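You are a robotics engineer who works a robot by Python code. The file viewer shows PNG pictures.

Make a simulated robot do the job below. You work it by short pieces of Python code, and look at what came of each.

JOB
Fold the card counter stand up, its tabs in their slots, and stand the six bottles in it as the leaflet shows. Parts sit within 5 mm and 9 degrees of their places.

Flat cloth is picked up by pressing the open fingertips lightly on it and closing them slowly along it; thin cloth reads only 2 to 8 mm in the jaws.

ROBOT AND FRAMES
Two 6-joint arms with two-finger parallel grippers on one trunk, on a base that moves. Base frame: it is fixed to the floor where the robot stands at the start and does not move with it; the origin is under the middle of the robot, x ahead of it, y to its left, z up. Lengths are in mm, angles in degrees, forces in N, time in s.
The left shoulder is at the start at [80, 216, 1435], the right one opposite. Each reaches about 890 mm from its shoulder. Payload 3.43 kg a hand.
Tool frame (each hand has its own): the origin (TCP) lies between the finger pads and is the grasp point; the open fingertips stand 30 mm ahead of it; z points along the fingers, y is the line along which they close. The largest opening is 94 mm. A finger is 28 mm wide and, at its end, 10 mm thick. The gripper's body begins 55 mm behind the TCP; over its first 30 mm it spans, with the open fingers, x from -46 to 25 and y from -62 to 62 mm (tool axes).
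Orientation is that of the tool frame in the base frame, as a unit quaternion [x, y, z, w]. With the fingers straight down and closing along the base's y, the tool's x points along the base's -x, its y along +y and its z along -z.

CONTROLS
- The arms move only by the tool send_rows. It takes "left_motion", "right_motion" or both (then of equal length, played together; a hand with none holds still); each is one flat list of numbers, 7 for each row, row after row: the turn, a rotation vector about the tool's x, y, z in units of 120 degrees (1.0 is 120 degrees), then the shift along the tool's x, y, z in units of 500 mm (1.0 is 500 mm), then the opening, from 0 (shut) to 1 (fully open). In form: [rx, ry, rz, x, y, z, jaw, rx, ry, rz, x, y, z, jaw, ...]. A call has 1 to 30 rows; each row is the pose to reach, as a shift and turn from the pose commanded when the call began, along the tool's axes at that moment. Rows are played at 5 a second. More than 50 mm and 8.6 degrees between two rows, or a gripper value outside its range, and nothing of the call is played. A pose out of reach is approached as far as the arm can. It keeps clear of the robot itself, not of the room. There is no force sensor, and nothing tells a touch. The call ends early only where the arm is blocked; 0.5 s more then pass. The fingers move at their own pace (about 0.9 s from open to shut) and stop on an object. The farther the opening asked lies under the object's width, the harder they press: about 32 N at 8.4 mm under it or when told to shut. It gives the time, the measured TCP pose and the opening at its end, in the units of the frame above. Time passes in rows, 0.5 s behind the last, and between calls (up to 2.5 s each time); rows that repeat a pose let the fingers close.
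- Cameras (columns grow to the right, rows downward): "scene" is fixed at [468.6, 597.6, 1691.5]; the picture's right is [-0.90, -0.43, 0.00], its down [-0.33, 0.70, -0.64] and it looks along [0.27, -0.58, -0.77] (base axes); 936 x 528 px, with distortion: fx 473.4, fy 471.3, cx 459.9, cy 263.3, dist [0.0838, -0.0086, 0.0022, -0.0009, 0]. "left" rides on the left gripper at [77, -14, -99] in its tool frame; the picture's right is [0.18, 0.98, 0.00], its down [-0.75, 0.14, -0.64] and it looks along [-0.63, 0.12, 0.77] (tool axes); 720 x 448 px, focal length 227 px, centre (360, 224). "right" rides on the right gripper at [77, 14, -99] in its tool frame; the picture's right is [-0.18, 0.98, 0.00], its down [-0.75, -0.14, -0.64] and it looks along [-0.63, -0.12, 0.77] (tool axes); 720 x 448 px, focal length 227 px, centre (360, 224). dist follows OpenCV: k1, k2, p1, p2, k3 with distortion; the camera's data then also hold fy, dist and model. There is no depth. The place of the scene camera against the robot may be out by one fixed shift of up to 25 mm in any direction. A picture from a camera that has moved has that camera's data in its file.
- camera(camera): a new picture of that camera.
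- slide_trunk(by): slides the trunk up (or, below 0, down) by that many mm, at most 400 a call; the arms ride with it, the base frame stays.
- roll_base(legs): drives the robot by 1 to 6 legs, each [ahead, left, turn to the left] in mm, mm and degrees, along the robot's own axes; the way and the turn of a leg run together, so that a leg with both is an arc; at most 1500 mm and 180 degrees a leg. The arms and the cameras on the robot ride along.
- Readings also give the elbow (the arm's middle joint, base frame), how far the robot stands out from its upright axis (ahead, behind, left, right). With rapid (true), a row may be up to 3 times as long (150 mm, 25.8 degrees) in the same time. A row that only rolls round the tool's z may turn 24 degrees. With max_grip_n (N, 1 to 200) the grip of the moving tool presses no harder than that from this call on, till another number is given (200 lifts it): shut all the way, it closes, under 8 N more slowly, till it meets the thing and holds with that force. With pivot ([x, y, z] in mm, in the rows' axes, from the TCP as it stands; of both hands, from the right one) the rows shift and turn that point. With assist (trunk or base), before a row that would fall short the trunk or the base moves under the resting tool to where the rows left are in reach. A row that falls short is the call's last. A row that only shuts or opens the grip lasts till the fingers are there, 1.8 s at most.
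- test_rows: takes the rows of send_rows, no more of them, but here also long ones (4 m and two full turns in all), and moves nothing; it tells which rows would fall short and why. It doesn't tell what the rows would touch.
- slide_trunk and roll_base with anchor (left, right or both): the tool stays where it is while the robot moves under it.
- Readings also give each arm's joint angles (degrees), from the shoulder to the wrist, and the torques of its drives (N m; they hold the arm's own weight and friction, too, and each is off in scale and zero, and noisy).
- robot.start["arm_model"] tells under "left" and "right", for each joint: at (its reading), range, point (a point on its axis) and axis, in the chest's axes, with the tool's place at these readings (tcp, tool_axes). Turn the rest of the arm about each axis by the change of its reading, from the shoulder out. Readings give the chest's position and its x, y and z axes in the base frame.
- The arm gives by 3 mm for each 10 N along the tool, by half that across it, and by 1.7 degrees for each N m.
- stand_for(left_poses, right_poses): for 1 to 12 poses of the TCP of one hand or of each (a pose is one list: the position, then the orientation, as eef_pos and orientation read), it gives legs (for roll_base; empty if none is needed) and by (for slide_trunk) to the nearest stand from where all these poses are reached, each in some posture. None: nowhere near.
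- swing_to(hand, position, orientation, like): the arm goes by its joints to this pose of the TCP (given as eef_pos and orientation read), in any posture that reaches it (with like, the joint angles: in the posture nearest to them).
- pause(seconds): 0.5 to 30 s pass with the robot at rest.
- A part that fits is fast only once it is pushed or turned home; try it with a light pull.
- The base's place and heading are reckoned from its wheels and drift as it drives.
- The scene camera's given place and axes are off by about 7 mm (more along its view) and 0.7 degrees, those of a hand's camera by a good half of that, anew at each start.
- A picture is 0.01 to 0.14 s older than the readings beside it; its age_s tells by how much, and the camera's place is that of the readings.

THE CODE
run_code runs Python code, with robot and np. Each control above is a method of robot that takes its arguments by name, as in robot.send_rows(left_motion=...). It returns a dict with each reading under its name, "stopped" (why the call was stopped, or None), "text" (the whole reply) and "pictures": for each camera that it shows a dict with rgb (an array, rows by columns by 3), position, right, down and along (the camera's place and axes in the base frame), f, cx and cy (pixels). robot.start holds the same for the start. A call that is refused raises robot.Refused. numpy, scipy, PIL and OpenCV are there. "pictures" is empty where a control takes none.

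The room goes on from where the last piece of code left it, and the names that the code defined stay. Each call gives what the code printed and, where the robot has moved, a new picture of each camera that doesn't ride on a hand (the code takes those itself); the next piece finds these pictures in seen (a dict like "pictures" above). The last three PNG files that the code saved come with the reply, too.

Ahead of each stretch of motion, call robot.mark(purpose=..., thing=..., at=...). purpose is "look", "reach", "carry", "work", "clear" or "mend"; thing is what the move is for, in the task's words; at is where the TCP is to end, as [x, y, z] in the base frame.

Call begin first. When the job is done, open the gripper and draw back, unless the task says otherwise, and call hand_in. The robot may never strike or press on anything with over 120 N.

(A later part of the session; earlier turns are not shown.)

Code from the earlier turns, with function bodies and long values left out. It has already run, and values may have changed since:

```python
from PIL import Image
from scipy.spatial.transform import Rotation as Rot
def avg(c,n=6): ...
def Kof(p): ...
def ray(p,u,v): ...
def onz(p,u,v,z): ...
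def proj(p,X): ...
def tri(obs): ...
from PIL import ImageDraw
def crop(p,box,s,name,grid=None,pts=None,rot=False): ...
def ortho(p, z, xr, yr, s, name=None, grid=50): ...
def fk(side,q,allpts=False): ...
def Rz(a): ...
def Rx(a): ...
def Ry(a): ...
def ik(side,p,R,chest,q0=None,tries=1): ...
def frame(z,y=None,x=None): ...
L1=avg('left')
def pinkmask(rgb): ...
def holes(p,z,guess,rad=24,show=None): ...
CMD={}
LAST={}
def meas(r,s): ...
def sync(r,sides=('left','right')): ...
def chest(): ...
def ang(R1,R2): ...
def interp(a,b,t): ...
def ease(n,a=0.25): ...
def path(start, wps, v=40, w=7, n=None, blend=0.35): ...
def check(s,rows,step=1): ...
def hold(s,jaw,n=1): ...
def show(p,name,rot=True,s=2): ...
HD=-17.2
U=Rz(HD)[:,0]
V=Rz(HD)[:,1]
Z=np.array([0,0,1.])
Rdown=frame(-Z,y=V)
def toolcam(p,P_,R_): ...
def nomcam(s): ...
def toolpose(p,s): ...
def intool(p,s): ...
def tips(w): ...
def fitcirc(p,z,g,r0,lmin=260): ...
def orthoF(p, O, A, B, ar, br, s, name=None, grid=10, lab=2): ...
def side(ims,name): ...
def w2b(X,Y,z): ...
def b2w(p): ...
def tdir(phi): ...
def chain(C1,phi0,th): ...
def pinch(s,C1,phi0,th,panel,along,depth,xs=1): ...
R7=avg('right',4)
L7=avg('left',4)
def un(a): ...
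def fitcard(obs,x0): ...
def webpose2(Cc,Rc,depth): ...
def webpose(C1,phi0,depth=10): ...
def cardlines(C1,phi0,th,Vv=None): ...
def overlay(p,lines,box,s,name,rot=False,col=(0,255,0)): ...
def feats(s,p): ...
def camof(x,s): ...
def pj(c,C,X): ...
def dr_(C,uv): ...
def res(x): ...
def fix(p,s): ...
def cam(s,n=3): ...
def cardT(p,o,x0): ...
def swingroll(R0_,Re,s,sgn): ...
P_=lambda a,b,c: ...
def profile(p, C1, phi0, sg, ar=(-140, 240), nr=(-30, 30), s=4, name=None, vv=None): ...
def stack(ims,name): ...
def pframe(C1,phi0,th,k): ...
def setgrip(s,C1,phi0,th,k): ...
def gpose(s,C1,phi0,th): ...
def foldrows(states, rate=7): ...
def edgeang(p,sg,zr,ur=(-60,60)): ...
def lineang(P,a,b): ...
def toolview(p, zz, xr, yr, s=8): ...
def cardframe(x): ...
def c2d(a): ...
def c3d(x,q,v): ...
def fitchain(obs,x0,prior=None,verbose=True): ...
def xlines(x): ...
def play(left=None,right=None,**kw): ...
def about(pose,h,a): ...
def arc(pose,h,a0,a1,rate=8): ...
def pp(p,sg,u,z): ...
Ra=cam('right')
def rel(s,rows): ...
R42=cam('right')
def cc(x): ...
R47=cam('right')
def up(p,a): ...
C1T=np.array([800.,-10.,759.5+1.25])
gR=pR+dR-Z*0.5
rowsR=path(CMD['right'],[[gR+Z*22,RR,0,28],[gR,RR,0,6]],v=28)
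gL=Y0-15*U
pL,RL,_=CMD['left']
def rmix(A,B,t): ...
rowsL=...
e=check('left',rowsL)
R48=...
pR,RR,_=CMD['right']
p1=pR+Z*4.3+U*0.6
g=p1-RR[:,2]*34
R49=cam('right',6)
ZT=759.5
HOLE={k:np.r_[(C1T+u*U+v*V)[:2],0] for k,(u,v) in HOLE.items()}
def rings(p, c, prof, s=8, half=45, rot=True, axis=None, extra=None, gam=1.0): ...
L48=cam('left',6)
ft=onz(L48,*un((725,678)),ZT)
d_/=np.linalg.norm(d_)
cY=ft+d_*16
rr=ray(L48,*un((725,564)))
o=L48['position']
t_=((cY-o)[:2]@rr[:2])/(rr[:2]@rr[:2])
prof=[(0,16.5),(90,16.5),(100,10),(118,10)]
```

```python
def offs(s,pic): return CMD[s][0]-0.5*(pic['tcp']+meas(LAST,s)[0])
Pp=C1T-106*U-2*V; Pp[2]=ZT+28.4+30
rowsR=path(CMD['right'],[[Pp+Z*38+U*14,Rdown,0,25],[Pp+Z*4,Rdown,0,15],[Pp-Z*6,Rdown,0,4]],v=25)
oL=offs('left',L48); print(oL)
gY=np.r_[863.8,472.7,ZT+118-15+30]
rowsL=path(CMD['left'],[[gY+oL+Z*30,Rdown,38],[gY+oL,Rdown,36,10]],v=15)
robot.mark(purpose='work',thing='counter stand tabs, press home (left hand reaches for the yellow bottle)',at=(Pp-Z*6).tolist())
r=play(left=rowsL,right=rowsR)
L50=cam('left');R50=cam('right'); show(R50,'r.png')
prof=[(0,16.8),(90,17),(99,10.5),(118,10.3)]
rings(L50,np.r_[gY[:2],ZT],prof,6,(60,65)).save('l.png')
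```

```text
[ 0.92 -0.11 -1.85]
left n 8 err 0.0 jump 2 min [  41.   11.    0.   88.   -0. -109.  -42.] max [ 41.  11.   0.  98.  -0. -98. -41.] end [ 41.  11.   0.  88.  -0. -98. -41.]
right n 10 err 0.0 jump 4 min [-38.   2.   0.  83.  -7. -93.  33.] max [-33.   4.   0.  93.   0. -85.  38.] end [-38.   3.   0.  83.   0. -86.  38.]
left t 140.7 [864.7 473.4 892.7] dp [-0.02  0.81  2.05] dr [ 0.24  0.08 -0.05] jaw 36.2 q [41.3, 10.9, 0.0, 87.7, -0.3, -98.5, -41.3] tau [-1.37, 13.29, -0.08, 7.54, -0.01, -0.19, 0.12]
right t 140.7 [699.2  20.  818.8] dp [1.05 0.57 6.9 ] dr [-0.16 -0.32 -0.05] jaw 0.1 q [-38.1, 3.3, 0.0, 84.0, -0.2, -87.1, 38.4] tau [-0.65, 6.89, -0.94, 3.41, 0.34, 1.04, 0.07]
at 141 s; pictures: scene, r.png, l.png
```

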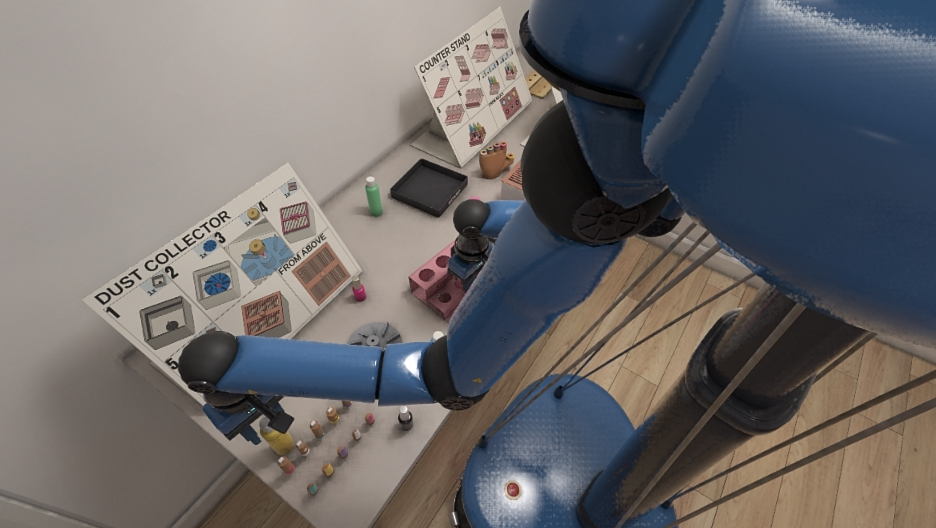

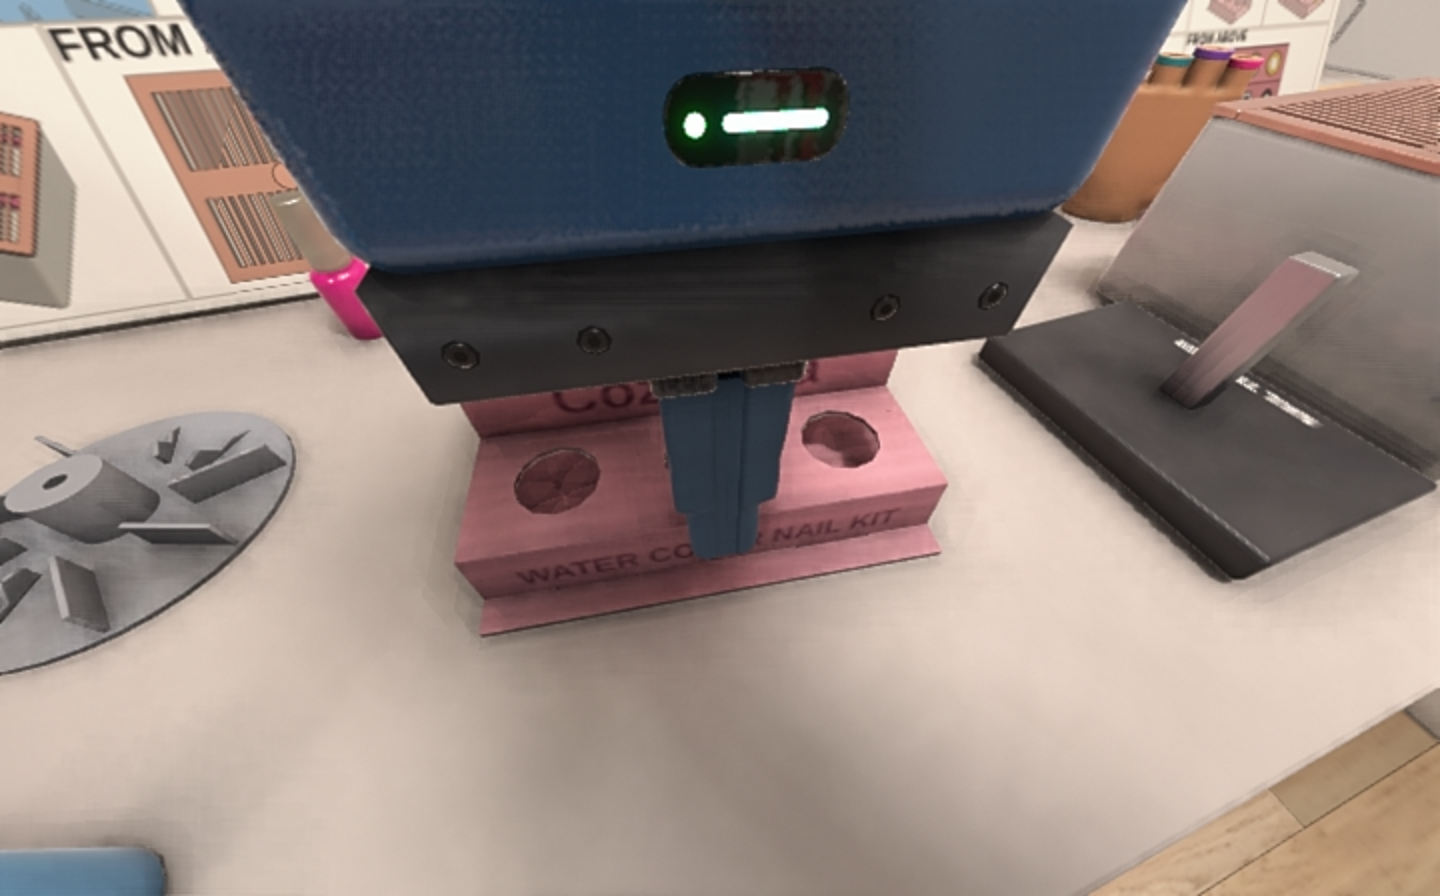

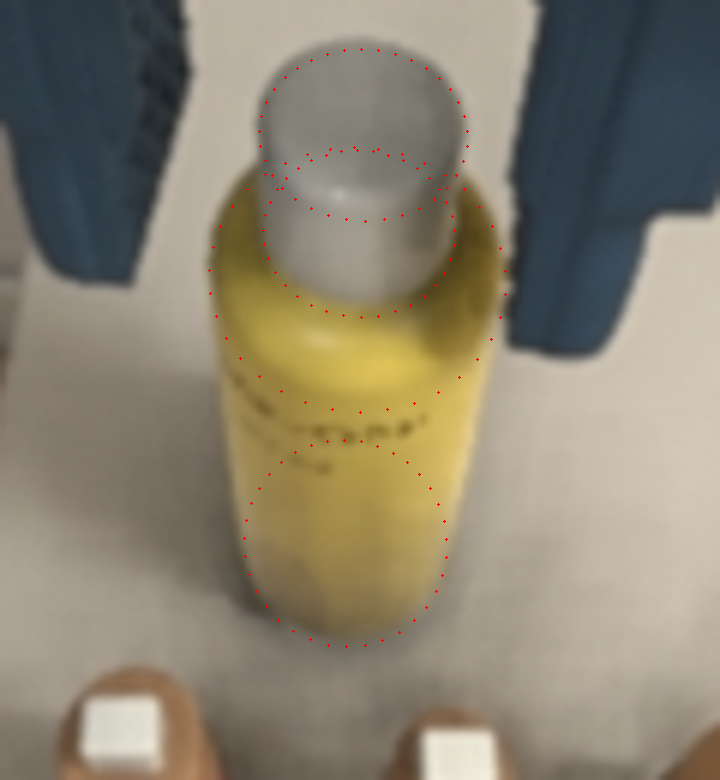

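```python
def Rt(yaw,tilt):
    # fingers down, leaning forward by tilt, heading yaw (base frame degrees)
    u=np.array([np.cos(np.radians(yaw)),np.sin(np.radians(yaw)),0]); t=np.radians(tilt)
    return frame(u*np.sin(t)-Z*np.cos(t),x=-u*np.cos(t)-Z*np.sin(t))
print(ang(Rt(HD,0),Rdown))
ft=onz(L48,*un((1312,381)),ZT); d_=(ft-L48['position'])*[1,1,0]; d_/=np.linalg.norm(d_); print('green by L48',ft+d_*16)
print(tri([up(R42,(671,437)),(L48,)+un((1445,258))]))
G0=np.array([1048.,-122,ZT])
prof=[(0,16.8),(90,17),(99,10.5),(119,10.3)]
side([rings(x,G0,prof,7,(30,45)) for x in (L48,R42,fix(R7,'right'),fix(L7,'left'))],'a.png')
ch=chest(); sh=ch[0]; print(ch[0])
for tilt in (0,20,30,35,40,45,50):
    R_=Rt(-2,tilt); gp=G0+Z*109-R_[:,2]*20
    q,e=ik('right',gp,R_,ch,q0=[15,40,0,40,0,-60,0]); q2,e2=ik('right',gp+Z*70,R_,ch,q0=q)
    R2=Rt(HD,tilt); hp=HOLE['green']+Z*(ZT+2.5+109)-R2[:,2]*20
    q3,e3=ik('right',hp,R2,ch,q0=[-30,5,0,90,0,-80,30]);q4,e4=ik('right',hp+Z*75,R2,ch,q0=q3)
    print(tilt,round(e,1),q.round(),round(e2,1),'|',round(e3,1),q3.round(),round(e4,1))
```

```text
0.0
green by L48 [1041.86 -120.74  759.5 ]
(array([1057.59, -127.48,  868.12]), [array([-0.2, -0.5]), array([-0.2,  0.7])])
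[ 336.7  116.1 1434.5]
0 71.1 [-16.  56.   0.  12.   0. -56.   1.] 48.2 | 0.0 [-31.  13.   0.  84.   0. -98.  32.] 0.0
20 26.9 [-17.  53.   0.  12.  -1. -42.   2.] 0.0 | 0.0 [-38.   3.   0.  95. -12. -82.  38.] 0.0
30 8.9 [-17.  51.   0.  12.  -1. -33.   2.] 0.0 | 0.0 [-41.  -1.   0.  97. -20. -73.  43.] 0.0
35 1.7 [-17.  50.   0.  12.  -2. -28.   3.] 0.0 | 0.0 [-43.  -3.   0.  97. -25. -69.  47.] 0.0
40 0.0 [-17.  43.   0.  25.  -2. -28.   3.] 0.0 | 0.0 [-45.  -5.   0.  96. -30. -64.  51.] 0.0
45 0.0 [-17.  39.   0.  30.  -3. -24.   4.] 0.0 | 0.0 [-47.  -6.   0.  95. -36. -61.  57.] 0.0
50 0.0 [-17.  36.   0.  32.  -4. -18.   5.] 0.0 | 0.0 [-48.  -7.   0.  94. -43. -57.  63.] 0.0
at 141 s; pictures: a.png
```

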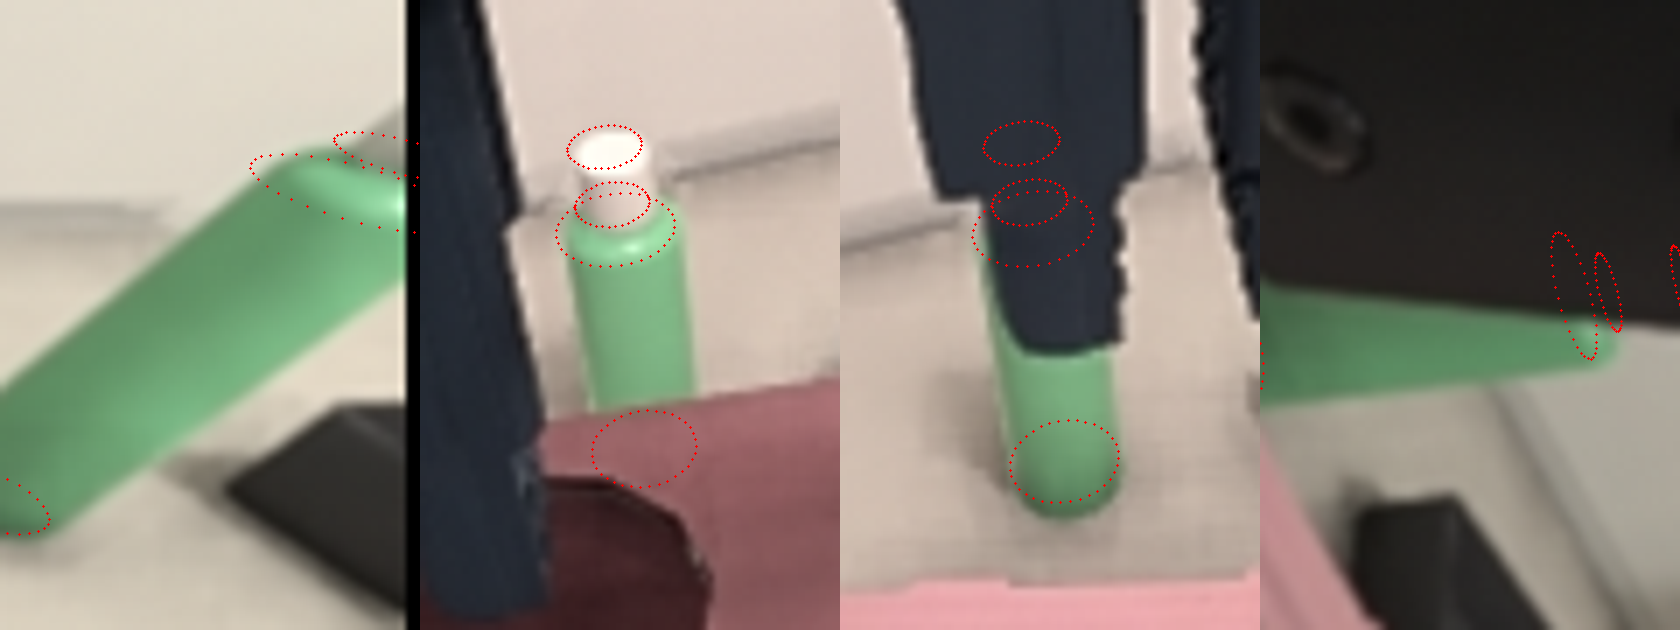

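```python
pL=CMD['left'][0]
HB=133.0   # bottle bottom below the TCP
ZTOP=ZT+62.6; ZLOW=ZT+28.4; ZB=ZT+2.5
aY=HOLE['yellow']+Z*(ZTOP+12+HB)
midp=w2b(462,216,945)
rowsL=path([pL,Rdown,0],[[pL+Z*55+U*3,Rdown,0,25],[midp,Rdown,0,45],[w2b(458,130,aY[2]+2),Rdown,0,40],[aY,Rdown,0,30]],v=45)
check('left',rowsL)
for p_,R_,j_ in rowsL[::2]: print(b2w(p_).round(),end=' ')
print(b2w(HOLE['blue']),b2w(HOLE['yellow']))
Rw=Rt(8,42); pw=w2b(440,-205,965)
pR=CMD['right'][0]
rowsR=path(CMD['right'],[[pR+Z*60-U*5,Rt(HD,6),0,22],[pR+Z*125-V*70,Rt(-8,22),20],[pw,Rw,44]],v=36,w=7)
check('right',rowsR)
```

```text
left n 19 err 0.0 jump 7 min [ -34.    4.    0.   88.   -0. -113.  -41.] max [  41.   17.    0.  106.    0. -100.   34.] end [ -34.   17.    0.   92.    0. -110.   34.]
[396. 494. 898.] [400. 489. 939.] [416. 417. 945.] [435. 333. 945.] [454. 250. 945.] [460. 172. 957.] [457. 106. 969.] [455.  48. 968.] [454.  -9. 967.] [453. -42. 967.] [452.57  65.64   0.  ] [452.57 -41.56   0.  ]
right n 12 err 0.0 jump 15 min [-40. -20.   0.  84.  -9. -92. -38.] max [ 11.   3.   0. 124.  25. -69.  40.] end [ 11. -18.   0. 121.  25. -70. -38.]
at 141 s; pictures: none, as the robot has not moved
```

```python
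robot.mark(purpose='reach',thing='yellow bottle',at=pL.tolist())
r=play(left=hold('left',0),max_grip_n=28)
L51=cam('left')
assert 17<r['left_gripper_width']<24
rowsL=path([pL,Rdown,0],[[pL+Z*66+U*8,Rdown,0,25],[w2b(482,230,957),Rdown,0,45],[w2b(468,110,aY[2]+2),Rdown,0,40],[aY,Rdown,0,30]],v=45)
rowsR=path(CMD['right'],[[pR+Z*60-U*5,Rt(HD,6),0,22],[pR+Z*125-V*70,Rt(-8,22),20],[pw,Rw,44]],v=36,w=7,n=15)
robot.mark(purpose='carry',thing='yellow bottle',at=aY.tolist())
r=play(left=rowsL,right=rowsR)
L52=cam('left',6);R52=cam('right',6); show(L52,'l.png'); show(R52,'r.png')
```

```text
left t 142.3 [864.5 473.5 892.9] dp [-0.22  0.91  2.25] dr [ 0.29 -0.39  0.18] jaw 19.8 q [41.3, 10.7, 0.0, 88.0, -0.2, -98.3, -41.4] tau [-0.02, 12.75, -0.2, 7.91, 0.14, -0.08, 0.05]
left n 19 err 0.0 jump 6 min [ -34.    8.    0.   88.   -0. -113.  -41.] max [  41.   17.    0.  104.    0. -100.   34.] end [ -34.   17.    0.   92.    0. -110.   34.]
right n 15 err 0.0 jump 12 min [-40. -20.   0.  84.  -8. -92. -38.] max [ 11.   3.   0. 124.  25. -69.  40.] end [ 11. -18.   0. 121.  25. -70. -38.]
left t 147.1 [759.2 -57.8 966. ] dp [-1.15 -1.87 -1.1 ] dr [ 0.31 -0.28  0.18] jaw 19.8 q [-34.8, 16.9, 0.0, 92.7, -0.5, -109.7, 34.6] tau [-0.71, 14.89, -0.09, 7.51, 0.02, -0.12, 0.07]
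right t 147.1 [ 700.1 -207.8  966.8] dp [0.1  0.54 1.8 ] dr [-0.2  -0.19 -0.1 ] jaw 44.1 q [10.9, -17.9, 0.0, 121.6, 24.9, -69.2, -37.7] tau [-0.39, 4.4, -0.8, 7.87, 0.43, 0.76, 0.1]
at 147 s; pictures: scene, l.png, r.png
```

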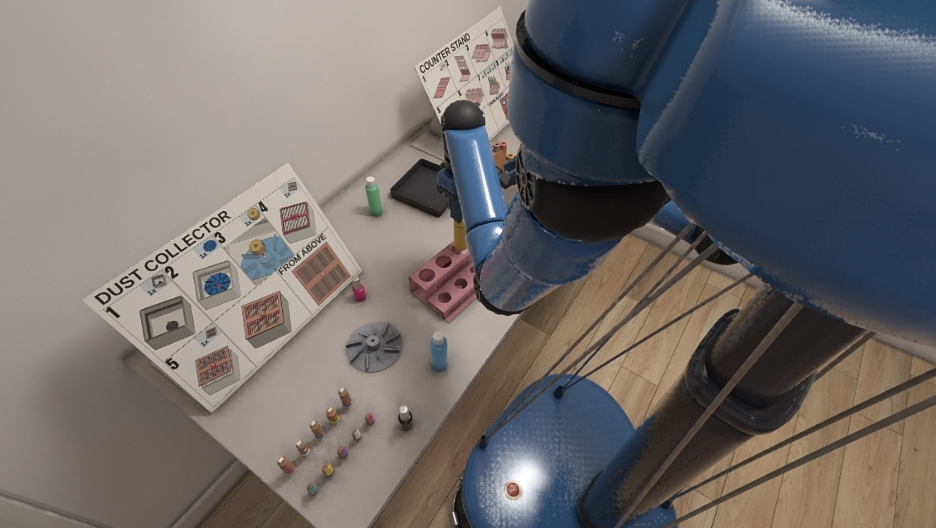

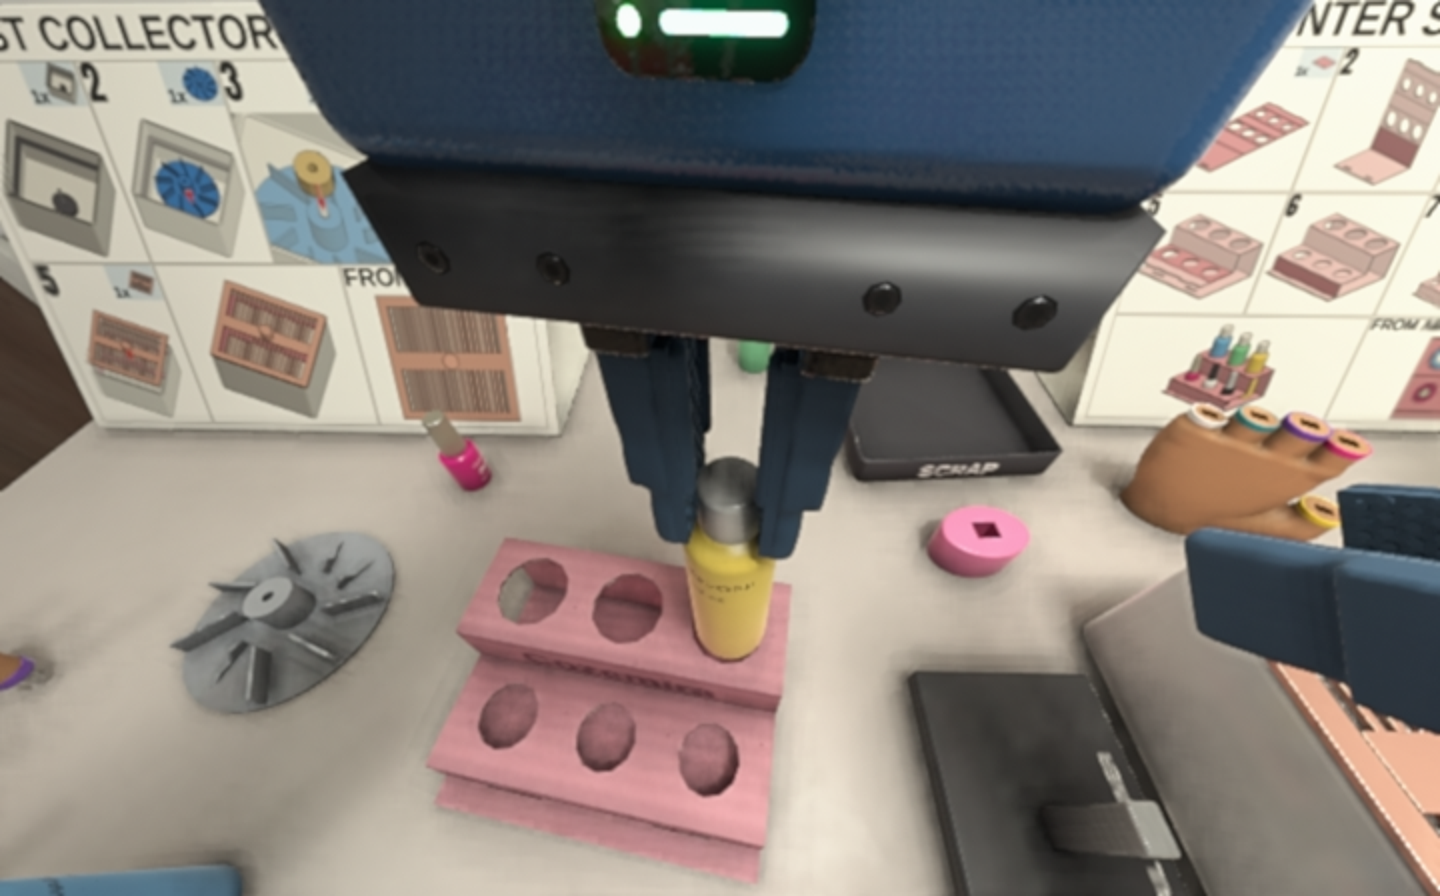

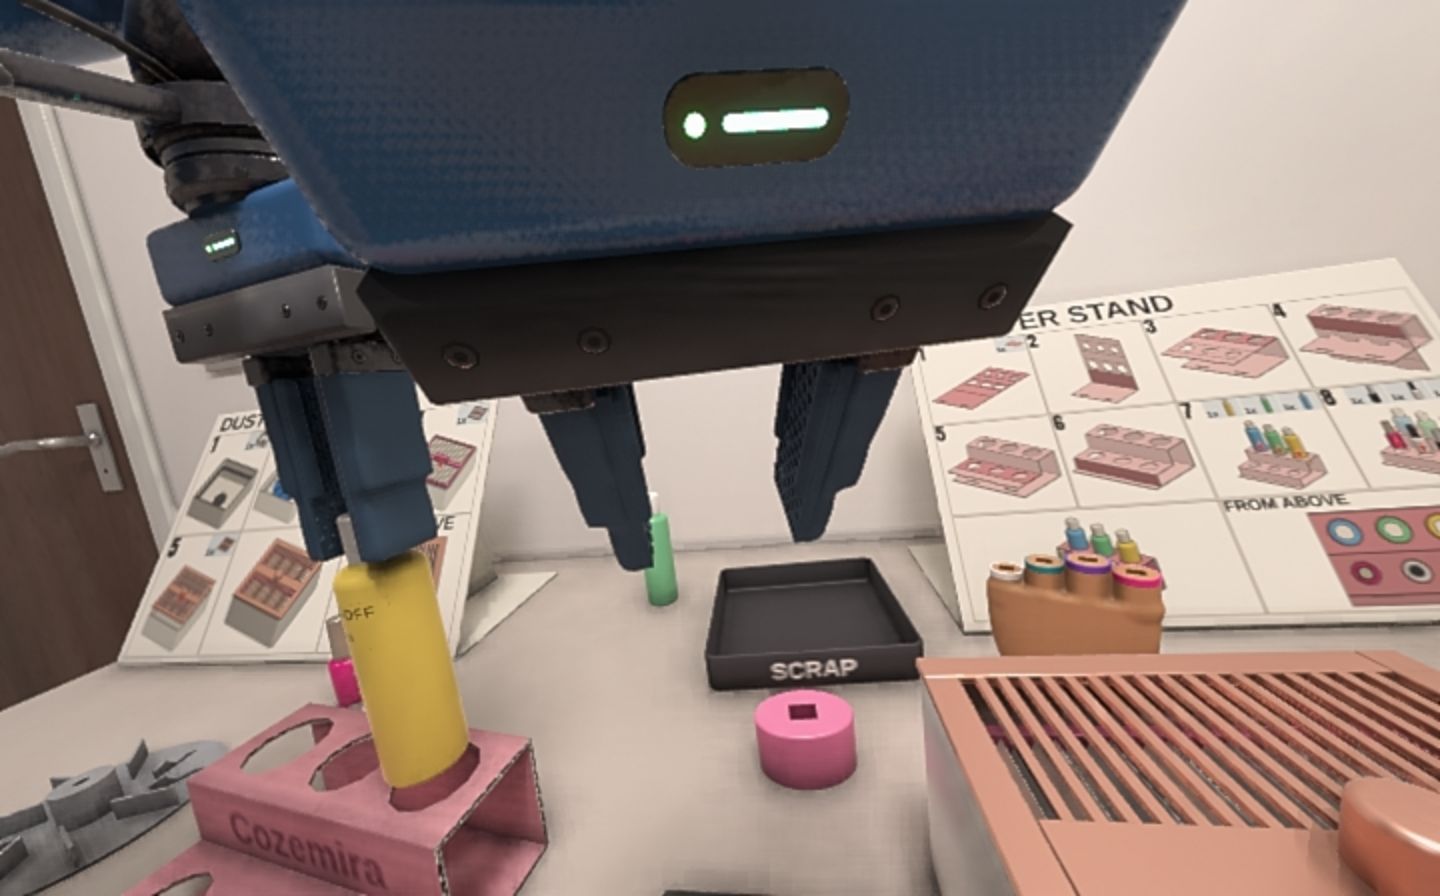

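```python
def holepts(c,z,R=18.7):
    th=np.radians(np.arange(0,360,30)); return np.r_[c[:2],z]+R*(np.outer(np.cos(th),U)+np.outer(np.sin(th),V))
def view(p,c,z,s=8,ur=(-35,35),vr=(-35,35),circ=()):
    im=orthoF(p,np.r_[c[:2],z],U,V,ur,vr,s,grid=10,lab=1); d=ImageDraw.Draw(im)
    for (u,v,R_) in circ:
        for t in np.radians(np.arange(0,360,10)):
            X,Y=(vr[1]-v-R_*np.sin(t))*s,(ur[1]-u-R_*np.cos(t))*s; d.ellipse([X-1,Y-1,X+1,Y+1],fill=(0,255,0))
    return im
hY=HOLE['yellow']
a=view(L52,hY,ZTOP,8,(-35,35),(-35,135),[(0,0,18.5),(0,53.6,18.5),(0,107.2,18.5)])
b=view(R52,hY,ZTOP,8,(-35,35),(-35,135),[(0,0,18.5),(0,53.6,18.5),(0,107.2,18.5)])
stack([a,b],'a.png')
bt=L52['tcp']+L52['tR']@np.array([0,0,HB]); print('bottom',bt,(bt-hY)@U,(bt-hY)@V)
prof=[(0,16.3),(3,17),(90,17),(100,10.5),(119,10.3)]
side([rings(L52,bt,prof,7,(40,65),axis=-L52['tR'][:,2]),rings(R52,bt,prof,5,(55,90),axis=-L52['tR'][:,2])],'b.png')
```

```text
bottom [759.13 -54.7  833.22] -1.5251257722600584 0.8098872456510021
at 147 s; pictures: a.png, b.png
```

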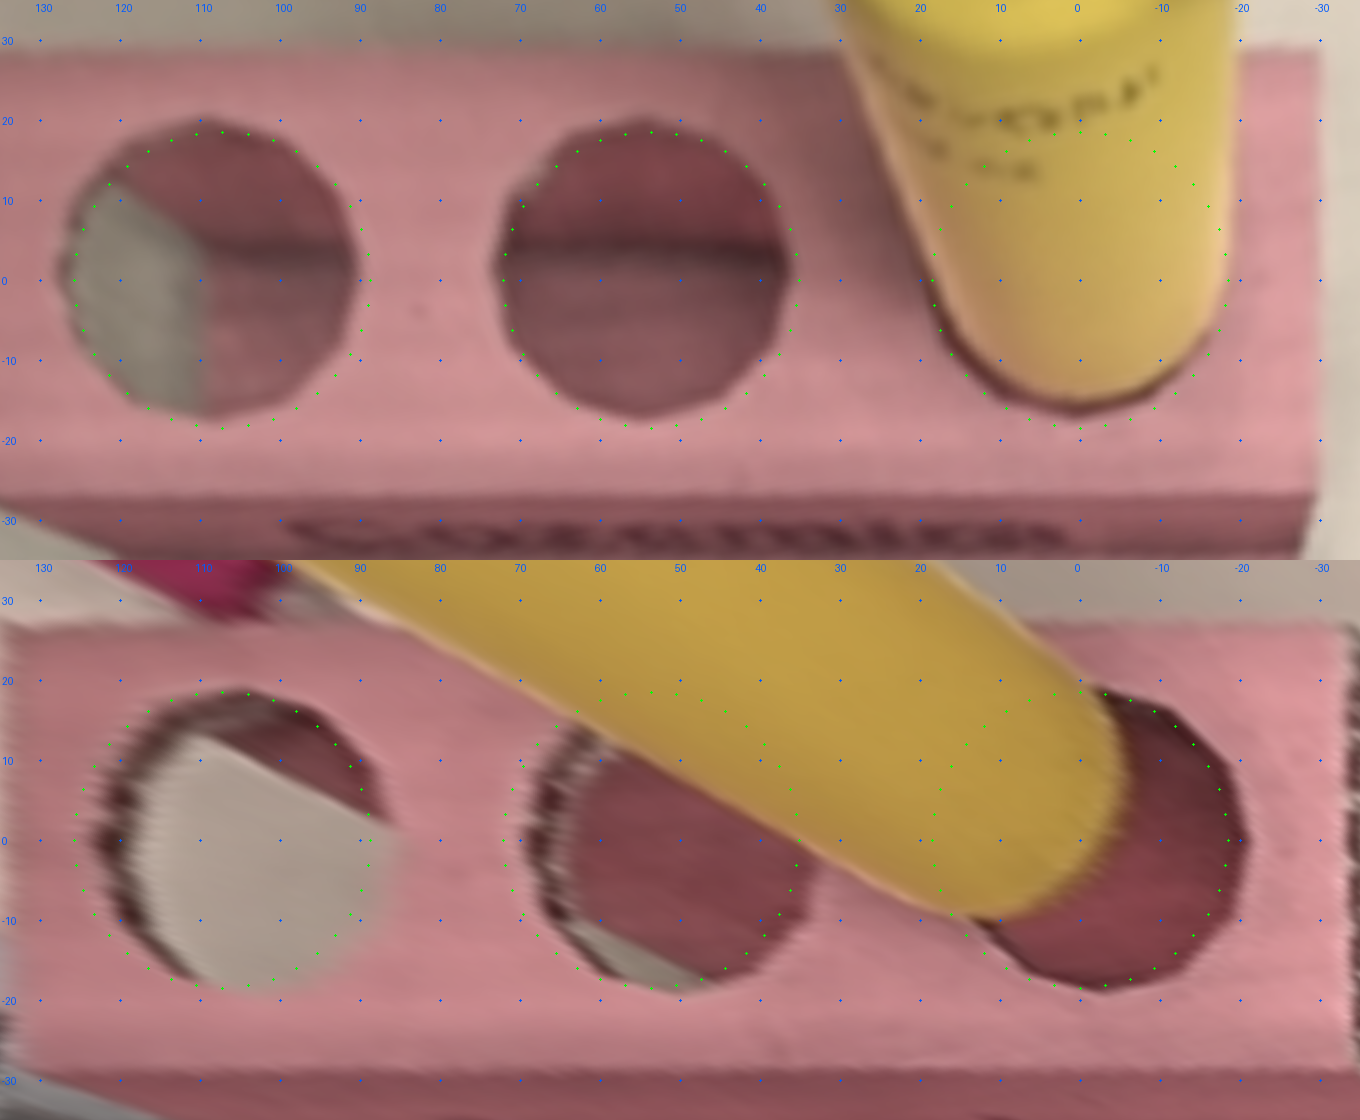

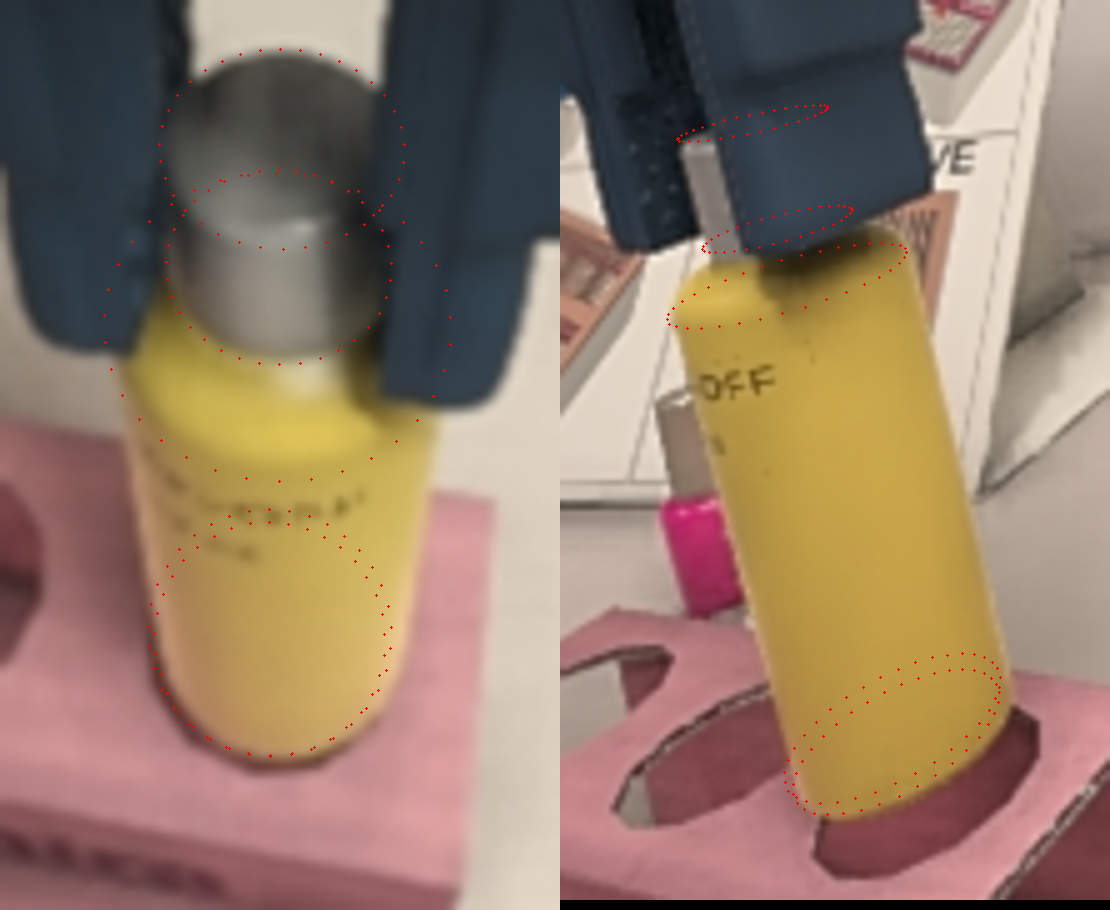

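```python
def shifted(p,du,dv,dz=0):
    q=dict(p); q['position']=p['position']-du*U-dv*V-dz*Z; return q
Lq=shifted(L52,1.6,0.7); Rq=shifted(R52,0.1,-3.0)
ims=[]
for du,dv in ((-3,0),(-1.5,0),(0,0)):
    c=hY+du*U+dv*V+Z*833
    pr=[(0,15.8),(1.5,16.8),(15,16.8)]
    ims.append(rings(Lq,c,pr,9,(25,25)))
for du,dv in ((-3,0),(-1.5,0),(0,0)):
    c=hY+du*U+dv*V+Z*833
    ims.append(rings(Rq,c,pr,7,(32,28)))
o=Image.new('RGB',(1350,850))
for i,m in enumerate(ims): o.paste(m,((i%3)*450,(i//3)*450))
o.save('a.png')
```

```text
at 147 s; pictures: a.png
```

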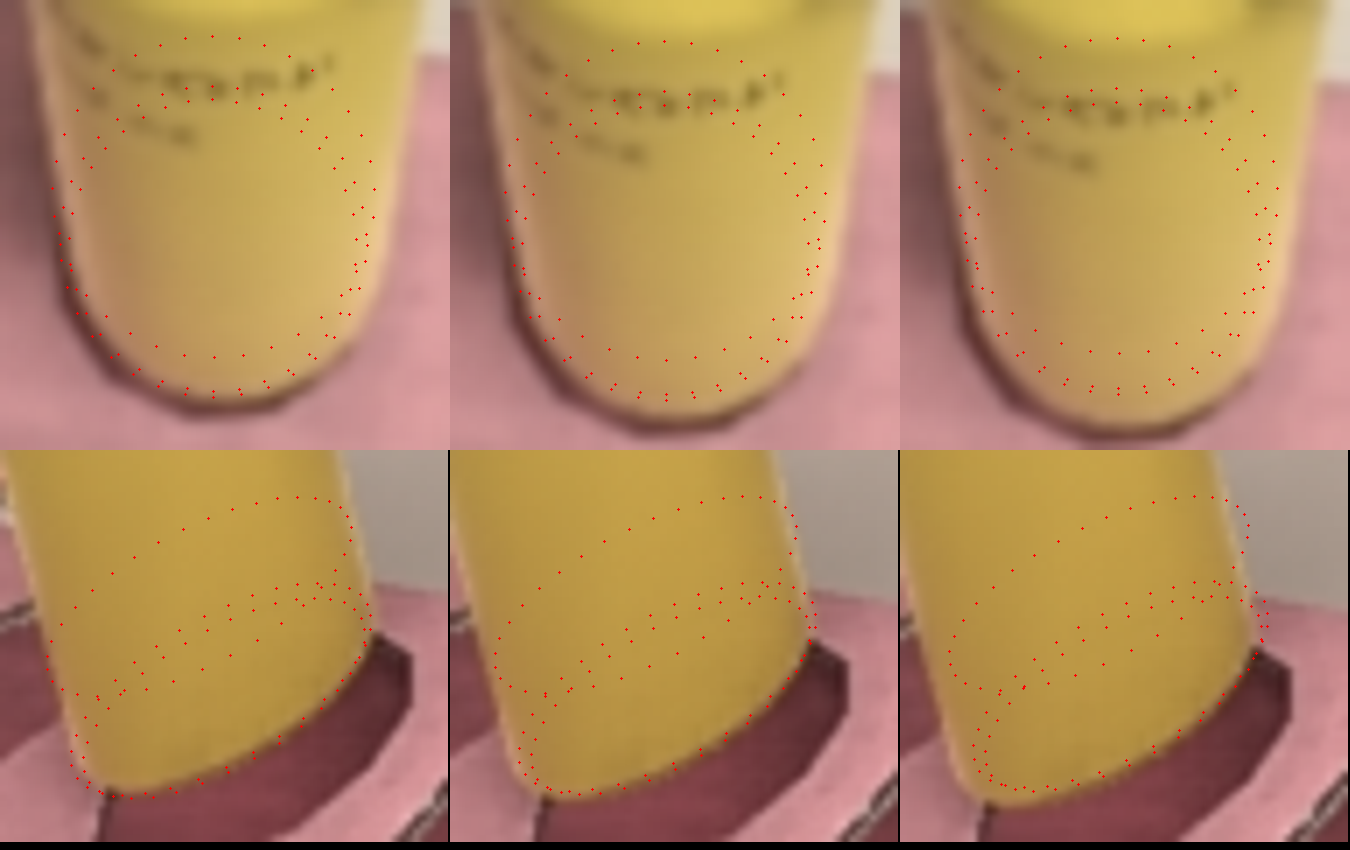

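```python
pc=CMD['left'][0]+2.6*U+0.6*V
robot.mark(purpose='carry',thing='yellow bottle',at=(pc-Z*71).tolist())
r=play(left=path(CMD['left'],[[pc-Z*5,Rdown,0],[pc-Z*18,Rdown,0]],v=6))
L53=cam('left',4);R53=cam('right',4)
stack([view(L53,hY,ZTOP,8,(-35,35),(-35,135),[(1.6,54.7,18.5),(1.7,109,18.5)]),view(R53,hY,ZTOP,8,(-35,35),(-35,135),[(0,-3,18.5),(0,104.5,18.5)])],'a.png')
```

```text
left n 5 err 0.0 jump 1 min [ -34.   17.    0.   90.    0. -110.   34.] max [ -34.   17.    0.   92.    0. -107.   34.] end [ -34.   17.    0.   90.    0. -107.   34.]
left t 148.4 [762.1 -55.7 947.7] dp [-0.91  0.42 -1.4 ] dr [ 0.31 -0.28  0.18] jaw 19.8 q [-34.4, 16.6, 0.0, 89.8, -0.5, -106.5, 34.3] tau [-0.54, 14.54, -0.15, 7.69, 0.04, -0.03, 0.05]
at 148 s; pictures: scene, a.png
```

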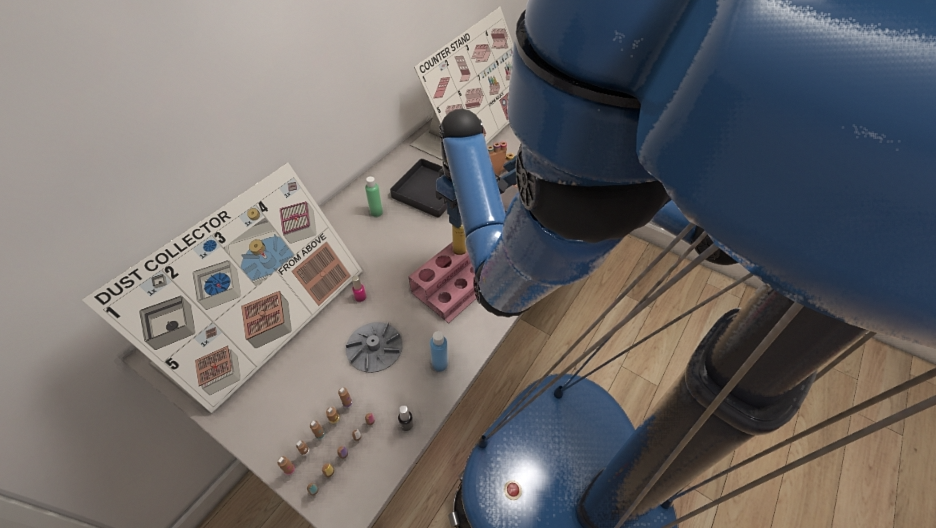

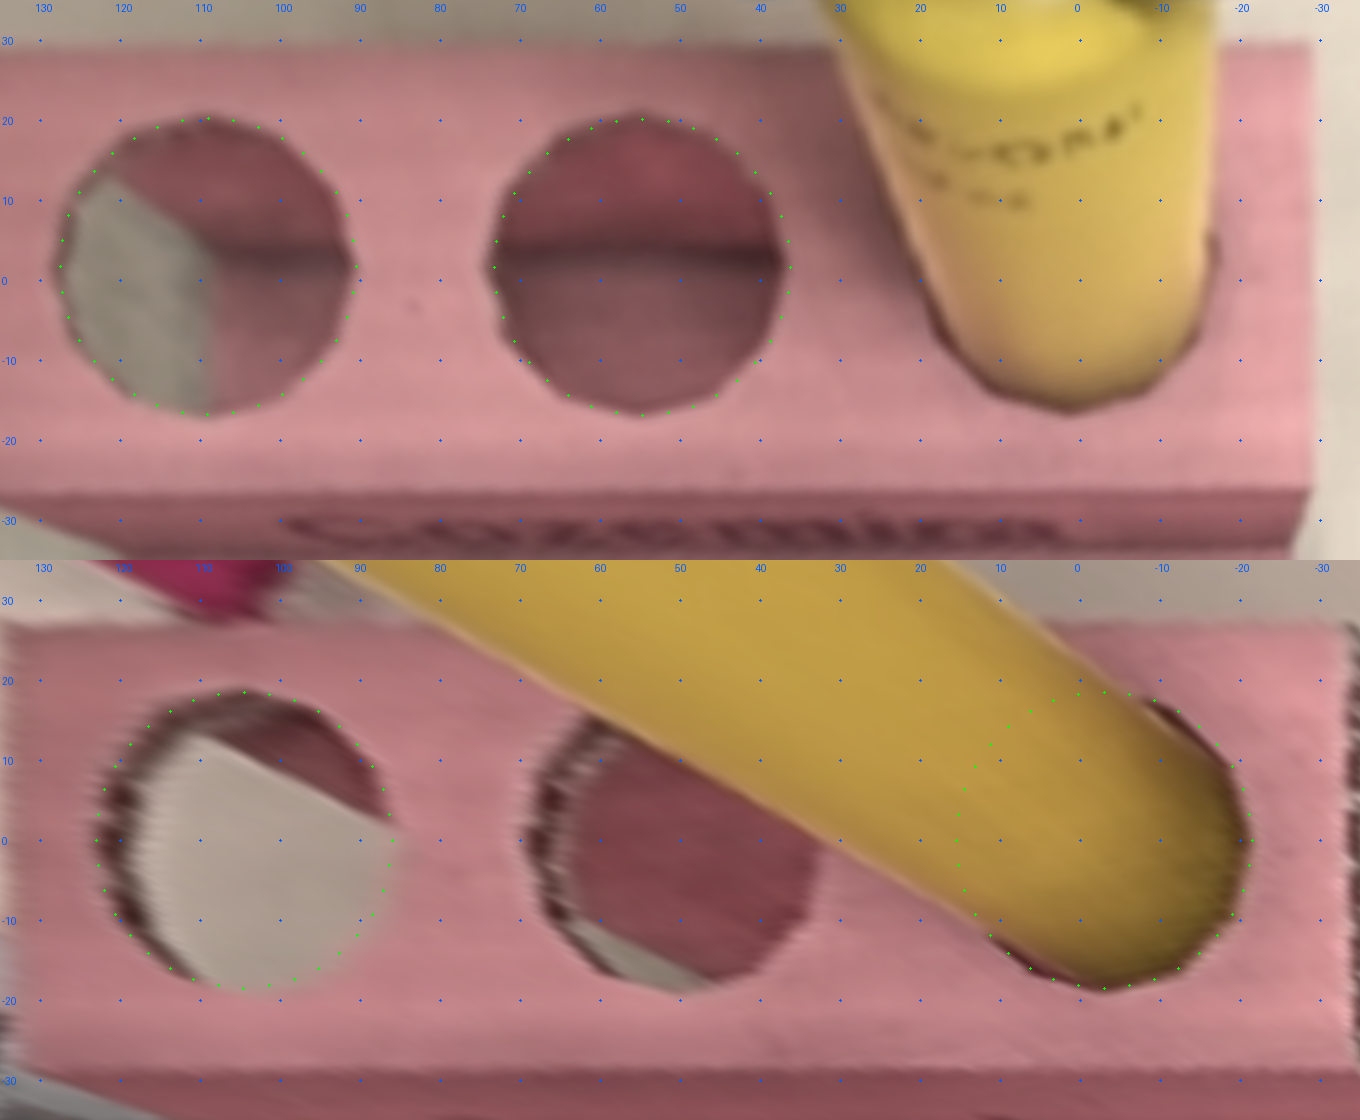

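```python
pc=CMD['left'][0].copy(); pe=pc-0.4*U; pe[2]=895.6
robot.mark(purpose='carry',thing='yellow bottle',at=pe.tolist())
r=play(left=path(CMD['left'],[[pe+Z*8,Rdown,0,16],[pe,Rdown,0,4]],v=16))
R54=cam('right'); L54=cam('left')
side([rings(R54,hY+Z*ZB-3*V,prof,4,(70,100)),rings(L54,hY+Z*ZB+1.6*U+V,prof,6,(50,65))],'a.png')
B0=np.array([688.,196,ZT])
side([rings(fix(globals()[k],'left' if k[0]=='L' else 'right'),B0,prof,6,(40,45)) for k in ('L0','Ra','R24','R15')],'b.png')
ch=chest()
for tilt in (0,8,12,16):
    R_=Rt(HD,tilt); print(tilt,[ (z,round(ik('left',np.r_[B0[:2],z-20]-R_[:,2]*20,R_,ch,q0=[-10,0,0,110,0,-105,10])[1],1)) for z in (892,920,945,968)])
```

```text
left n 7 err 0.0 jump 3 min [ -34.   16.    0.   81.    0. -106.   34.] max [-34.  17.   0.  89.   0. -97.  34.] end [-34.  16.   0.  81.   0. -97.  34.]
left t 149.9 [762.1 -54.9 894.8] dp [-0.52  1.11 -0.8 ] dr [ 0.31 -0.28  0.18] jaw 19.8 q [-34.5, 15.9, 0.0, 81.5, -0.4, -97.4, 34.4] tau [-0.42, 13.22, -0.24, 6.36, -0.03, 0.02, 0.09]
0 [(892, np.float64(0.0)), (920, np.float64(0.0)), (945, np.float64(0.0)), (968, np.float64(0.0))]
8 [(892, np.float64(0.0)), (920, np.float64(0.0)), (945, np.float64(0.0)), (968, np.float64(0.0))]
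12 [(892, np.float64(0.0)), (920, np.float64(0.0)), (945, np.float64(0.0)), (968, np.float64(0.0))]
16 [(892, np.float64(0.0)), (920, np.float64(0.0)), (945, np.float64(0.0)), (968, np.float64(0.0))]
at 150 s; pictures: scene, a.png, b.png
```

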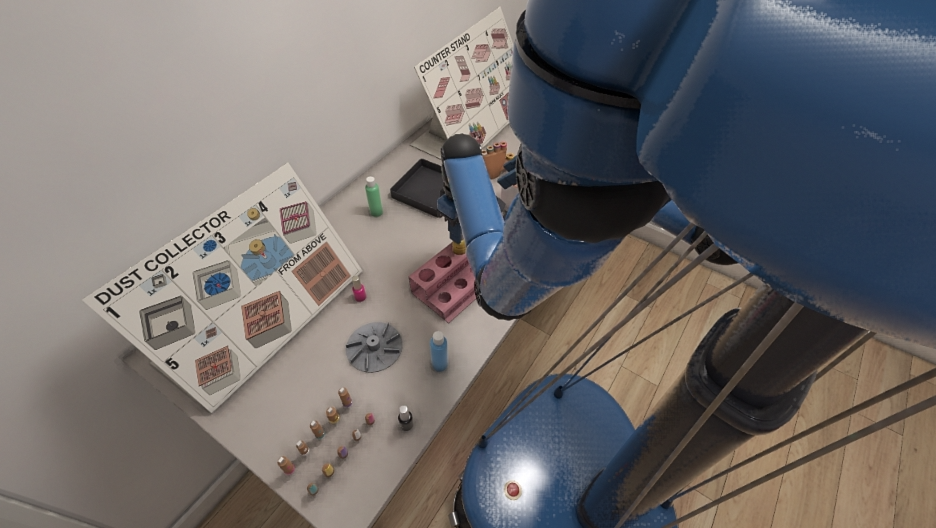

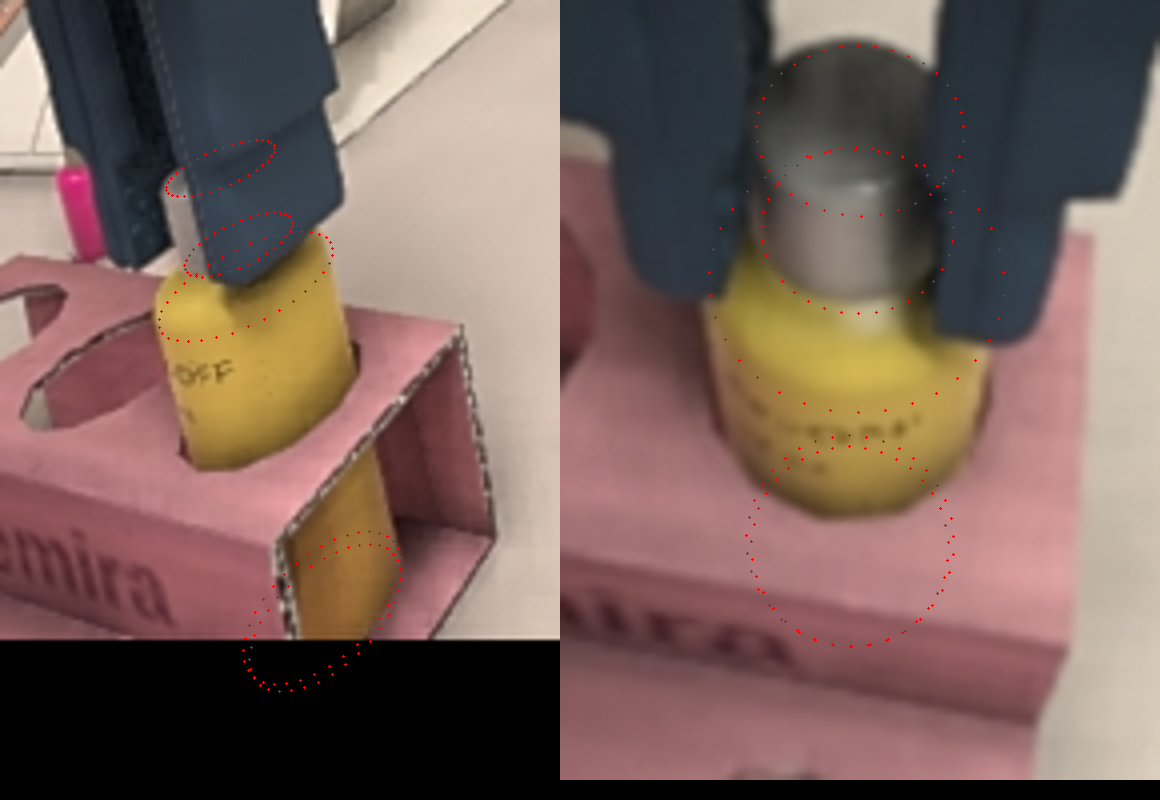

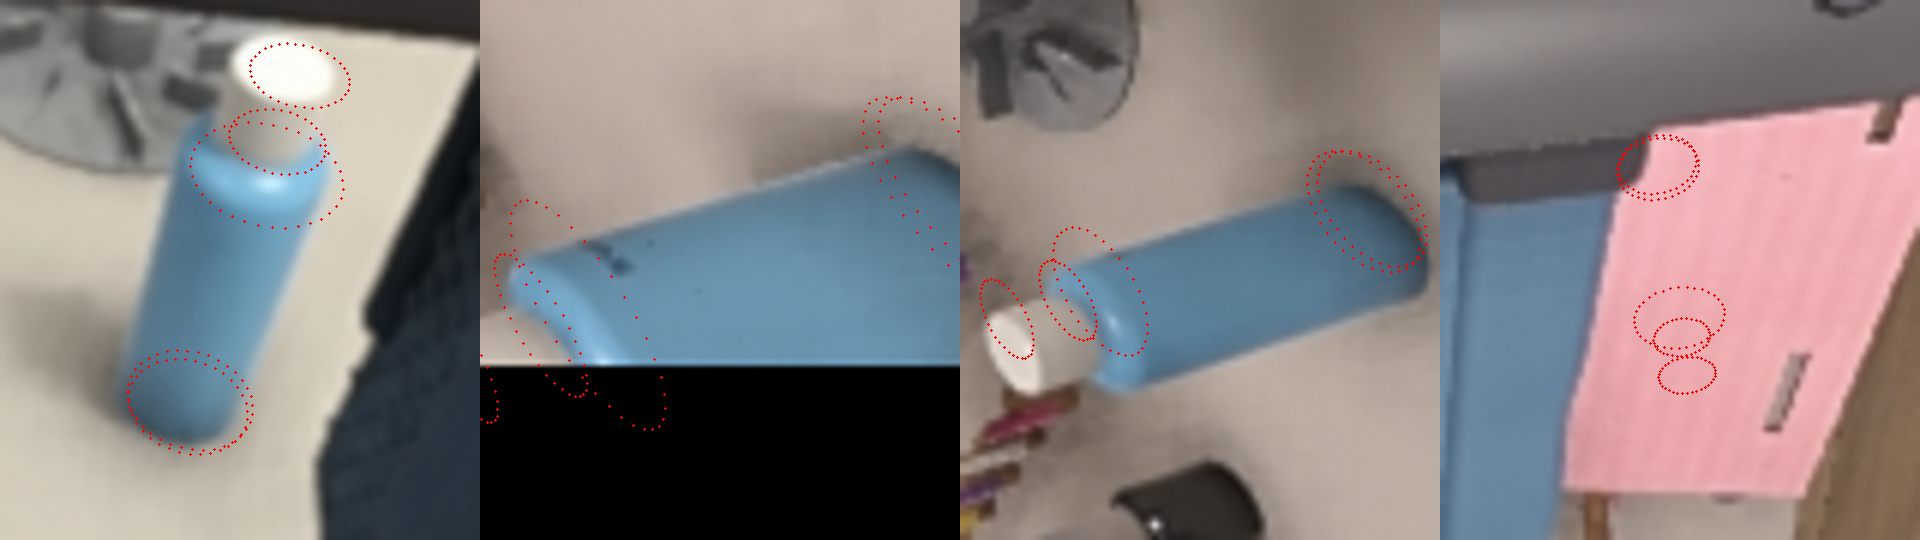

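```python
def capgrip(c,R_,hc):
    # lowest fingertip corner at height hc on the bottle's axis (for a level tool: the tip's middle)
    t=np.degrees(np.arccos(-R_[2,2])); k=14*min(t/35,1)
    p=np.r_[c[:2],0]-R_[:,2]*30-R_[:,0]*k
    p[2]=hc-(R_[2,2]*30+14*R_[2,0]); return p
B0=np.array([680.,198,ZT]); G0=np.array([1043.,-122,ZT])
pe=CMD['left'][0]; gL=B0-8*U; gL[2]=940
rowsL=hold('left',36,3)+path([pe,Rdown,36],[[pe+Z*42,Rdown,36,18],[gL,Rdown,42]],v=42)
RG=Rt(-2,42); uG=np.array([np.cos(np.radians(-2)),np.sin(np.radians(-2)),0])
gG=capgrip(G0,RG,ZT+101.5); print(gG)
lookG=gG-uG*62+Z*14
rowsR=hold('right',44,6)+path(CMD['right'],[[np.array([860.,-160,945]),Rt(2,42),44],[lookG,RG,44]],v=38)
check('left',rowsL);check('right',rowsR+[[gG,RG,0]])
robot.mark(purpose='reach',thing='green bottle (right hand), blue bottle (left hand, after letting go of the yellow)',at=lookG.tolist())
r=play(left=rowsL,right=rowsR)
L55=cam('left',5);R55=cam('right',5); show(L55,'l.png'); show(R55,'r.png')
prof=[(0,15.8),(1.5,16.8),(92,16.9),(101,10.5),(119.5,10)]
side([rings(L55,B0,prof,7,(45,60)),rings(R55,G0,prof,4,(70,105))],'a.png')
```

```text
[1033.34 -121.66  892.66]
left n 14 err 0.0 jump 8 min [ -34.  -21.    0.   81.    0. -110.    9.] max [-10.  16.   0. 129.   0. -97.  34.] end [ -10.  -21.    0.  129.    0. -108.    9.]
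right n 17 err 0.0 jump 30 min [-17. -18.   0.  35.  -2. -69. -38.] max [ 11.  38.   0. 121.  25. -31.   3.] end [-17.  38.   0.  35.  -2. -31.   3.]
left n 14 err 0.0 jump 8 min [ -34.  -21.    0.   81.    0. -110.    9.] max [-10.  16.   0. 129.   0. -97.  34.] end [ -10.  -21.    0.  129.    0. -108.    9.]
right n 16 err 0.0 jump 9 min [-17. -18.   0.  65.  -2. -69. -38.] max [ 11.  22.   0. 121.  25. -45.   3.] end [-17.  22.   0.  65.  -2. -45.   3.]
left t 154.6 [672.3 199.6 940.2] dp [-0.06 -0.77  0.2 ] dr [ 0.23 -0.03 -0.05] jaw 41.7 q [-10.0, -21.2, 0.0, 129.1, -0.3, -107.9, 9.8] tau [-0.29, 2.39, -0.19, 7.48, 0.03, -0.19, 0.05]
right t 154.6 [ 970.8 -119.3  907.3] dp [-0.57  0.2   0.64] dr [-0.21  0.06  0.32] jaw 44.1 q [-16.9, 21.6, 0.0, 65.9, -1.7, -45.6, 2.2] tau [-0.22, 16.5, -1.02, 7.85, -0.01, 0.84, 0.06]
at 155 s; pictures: scene, l.png, r.png, a.png
```

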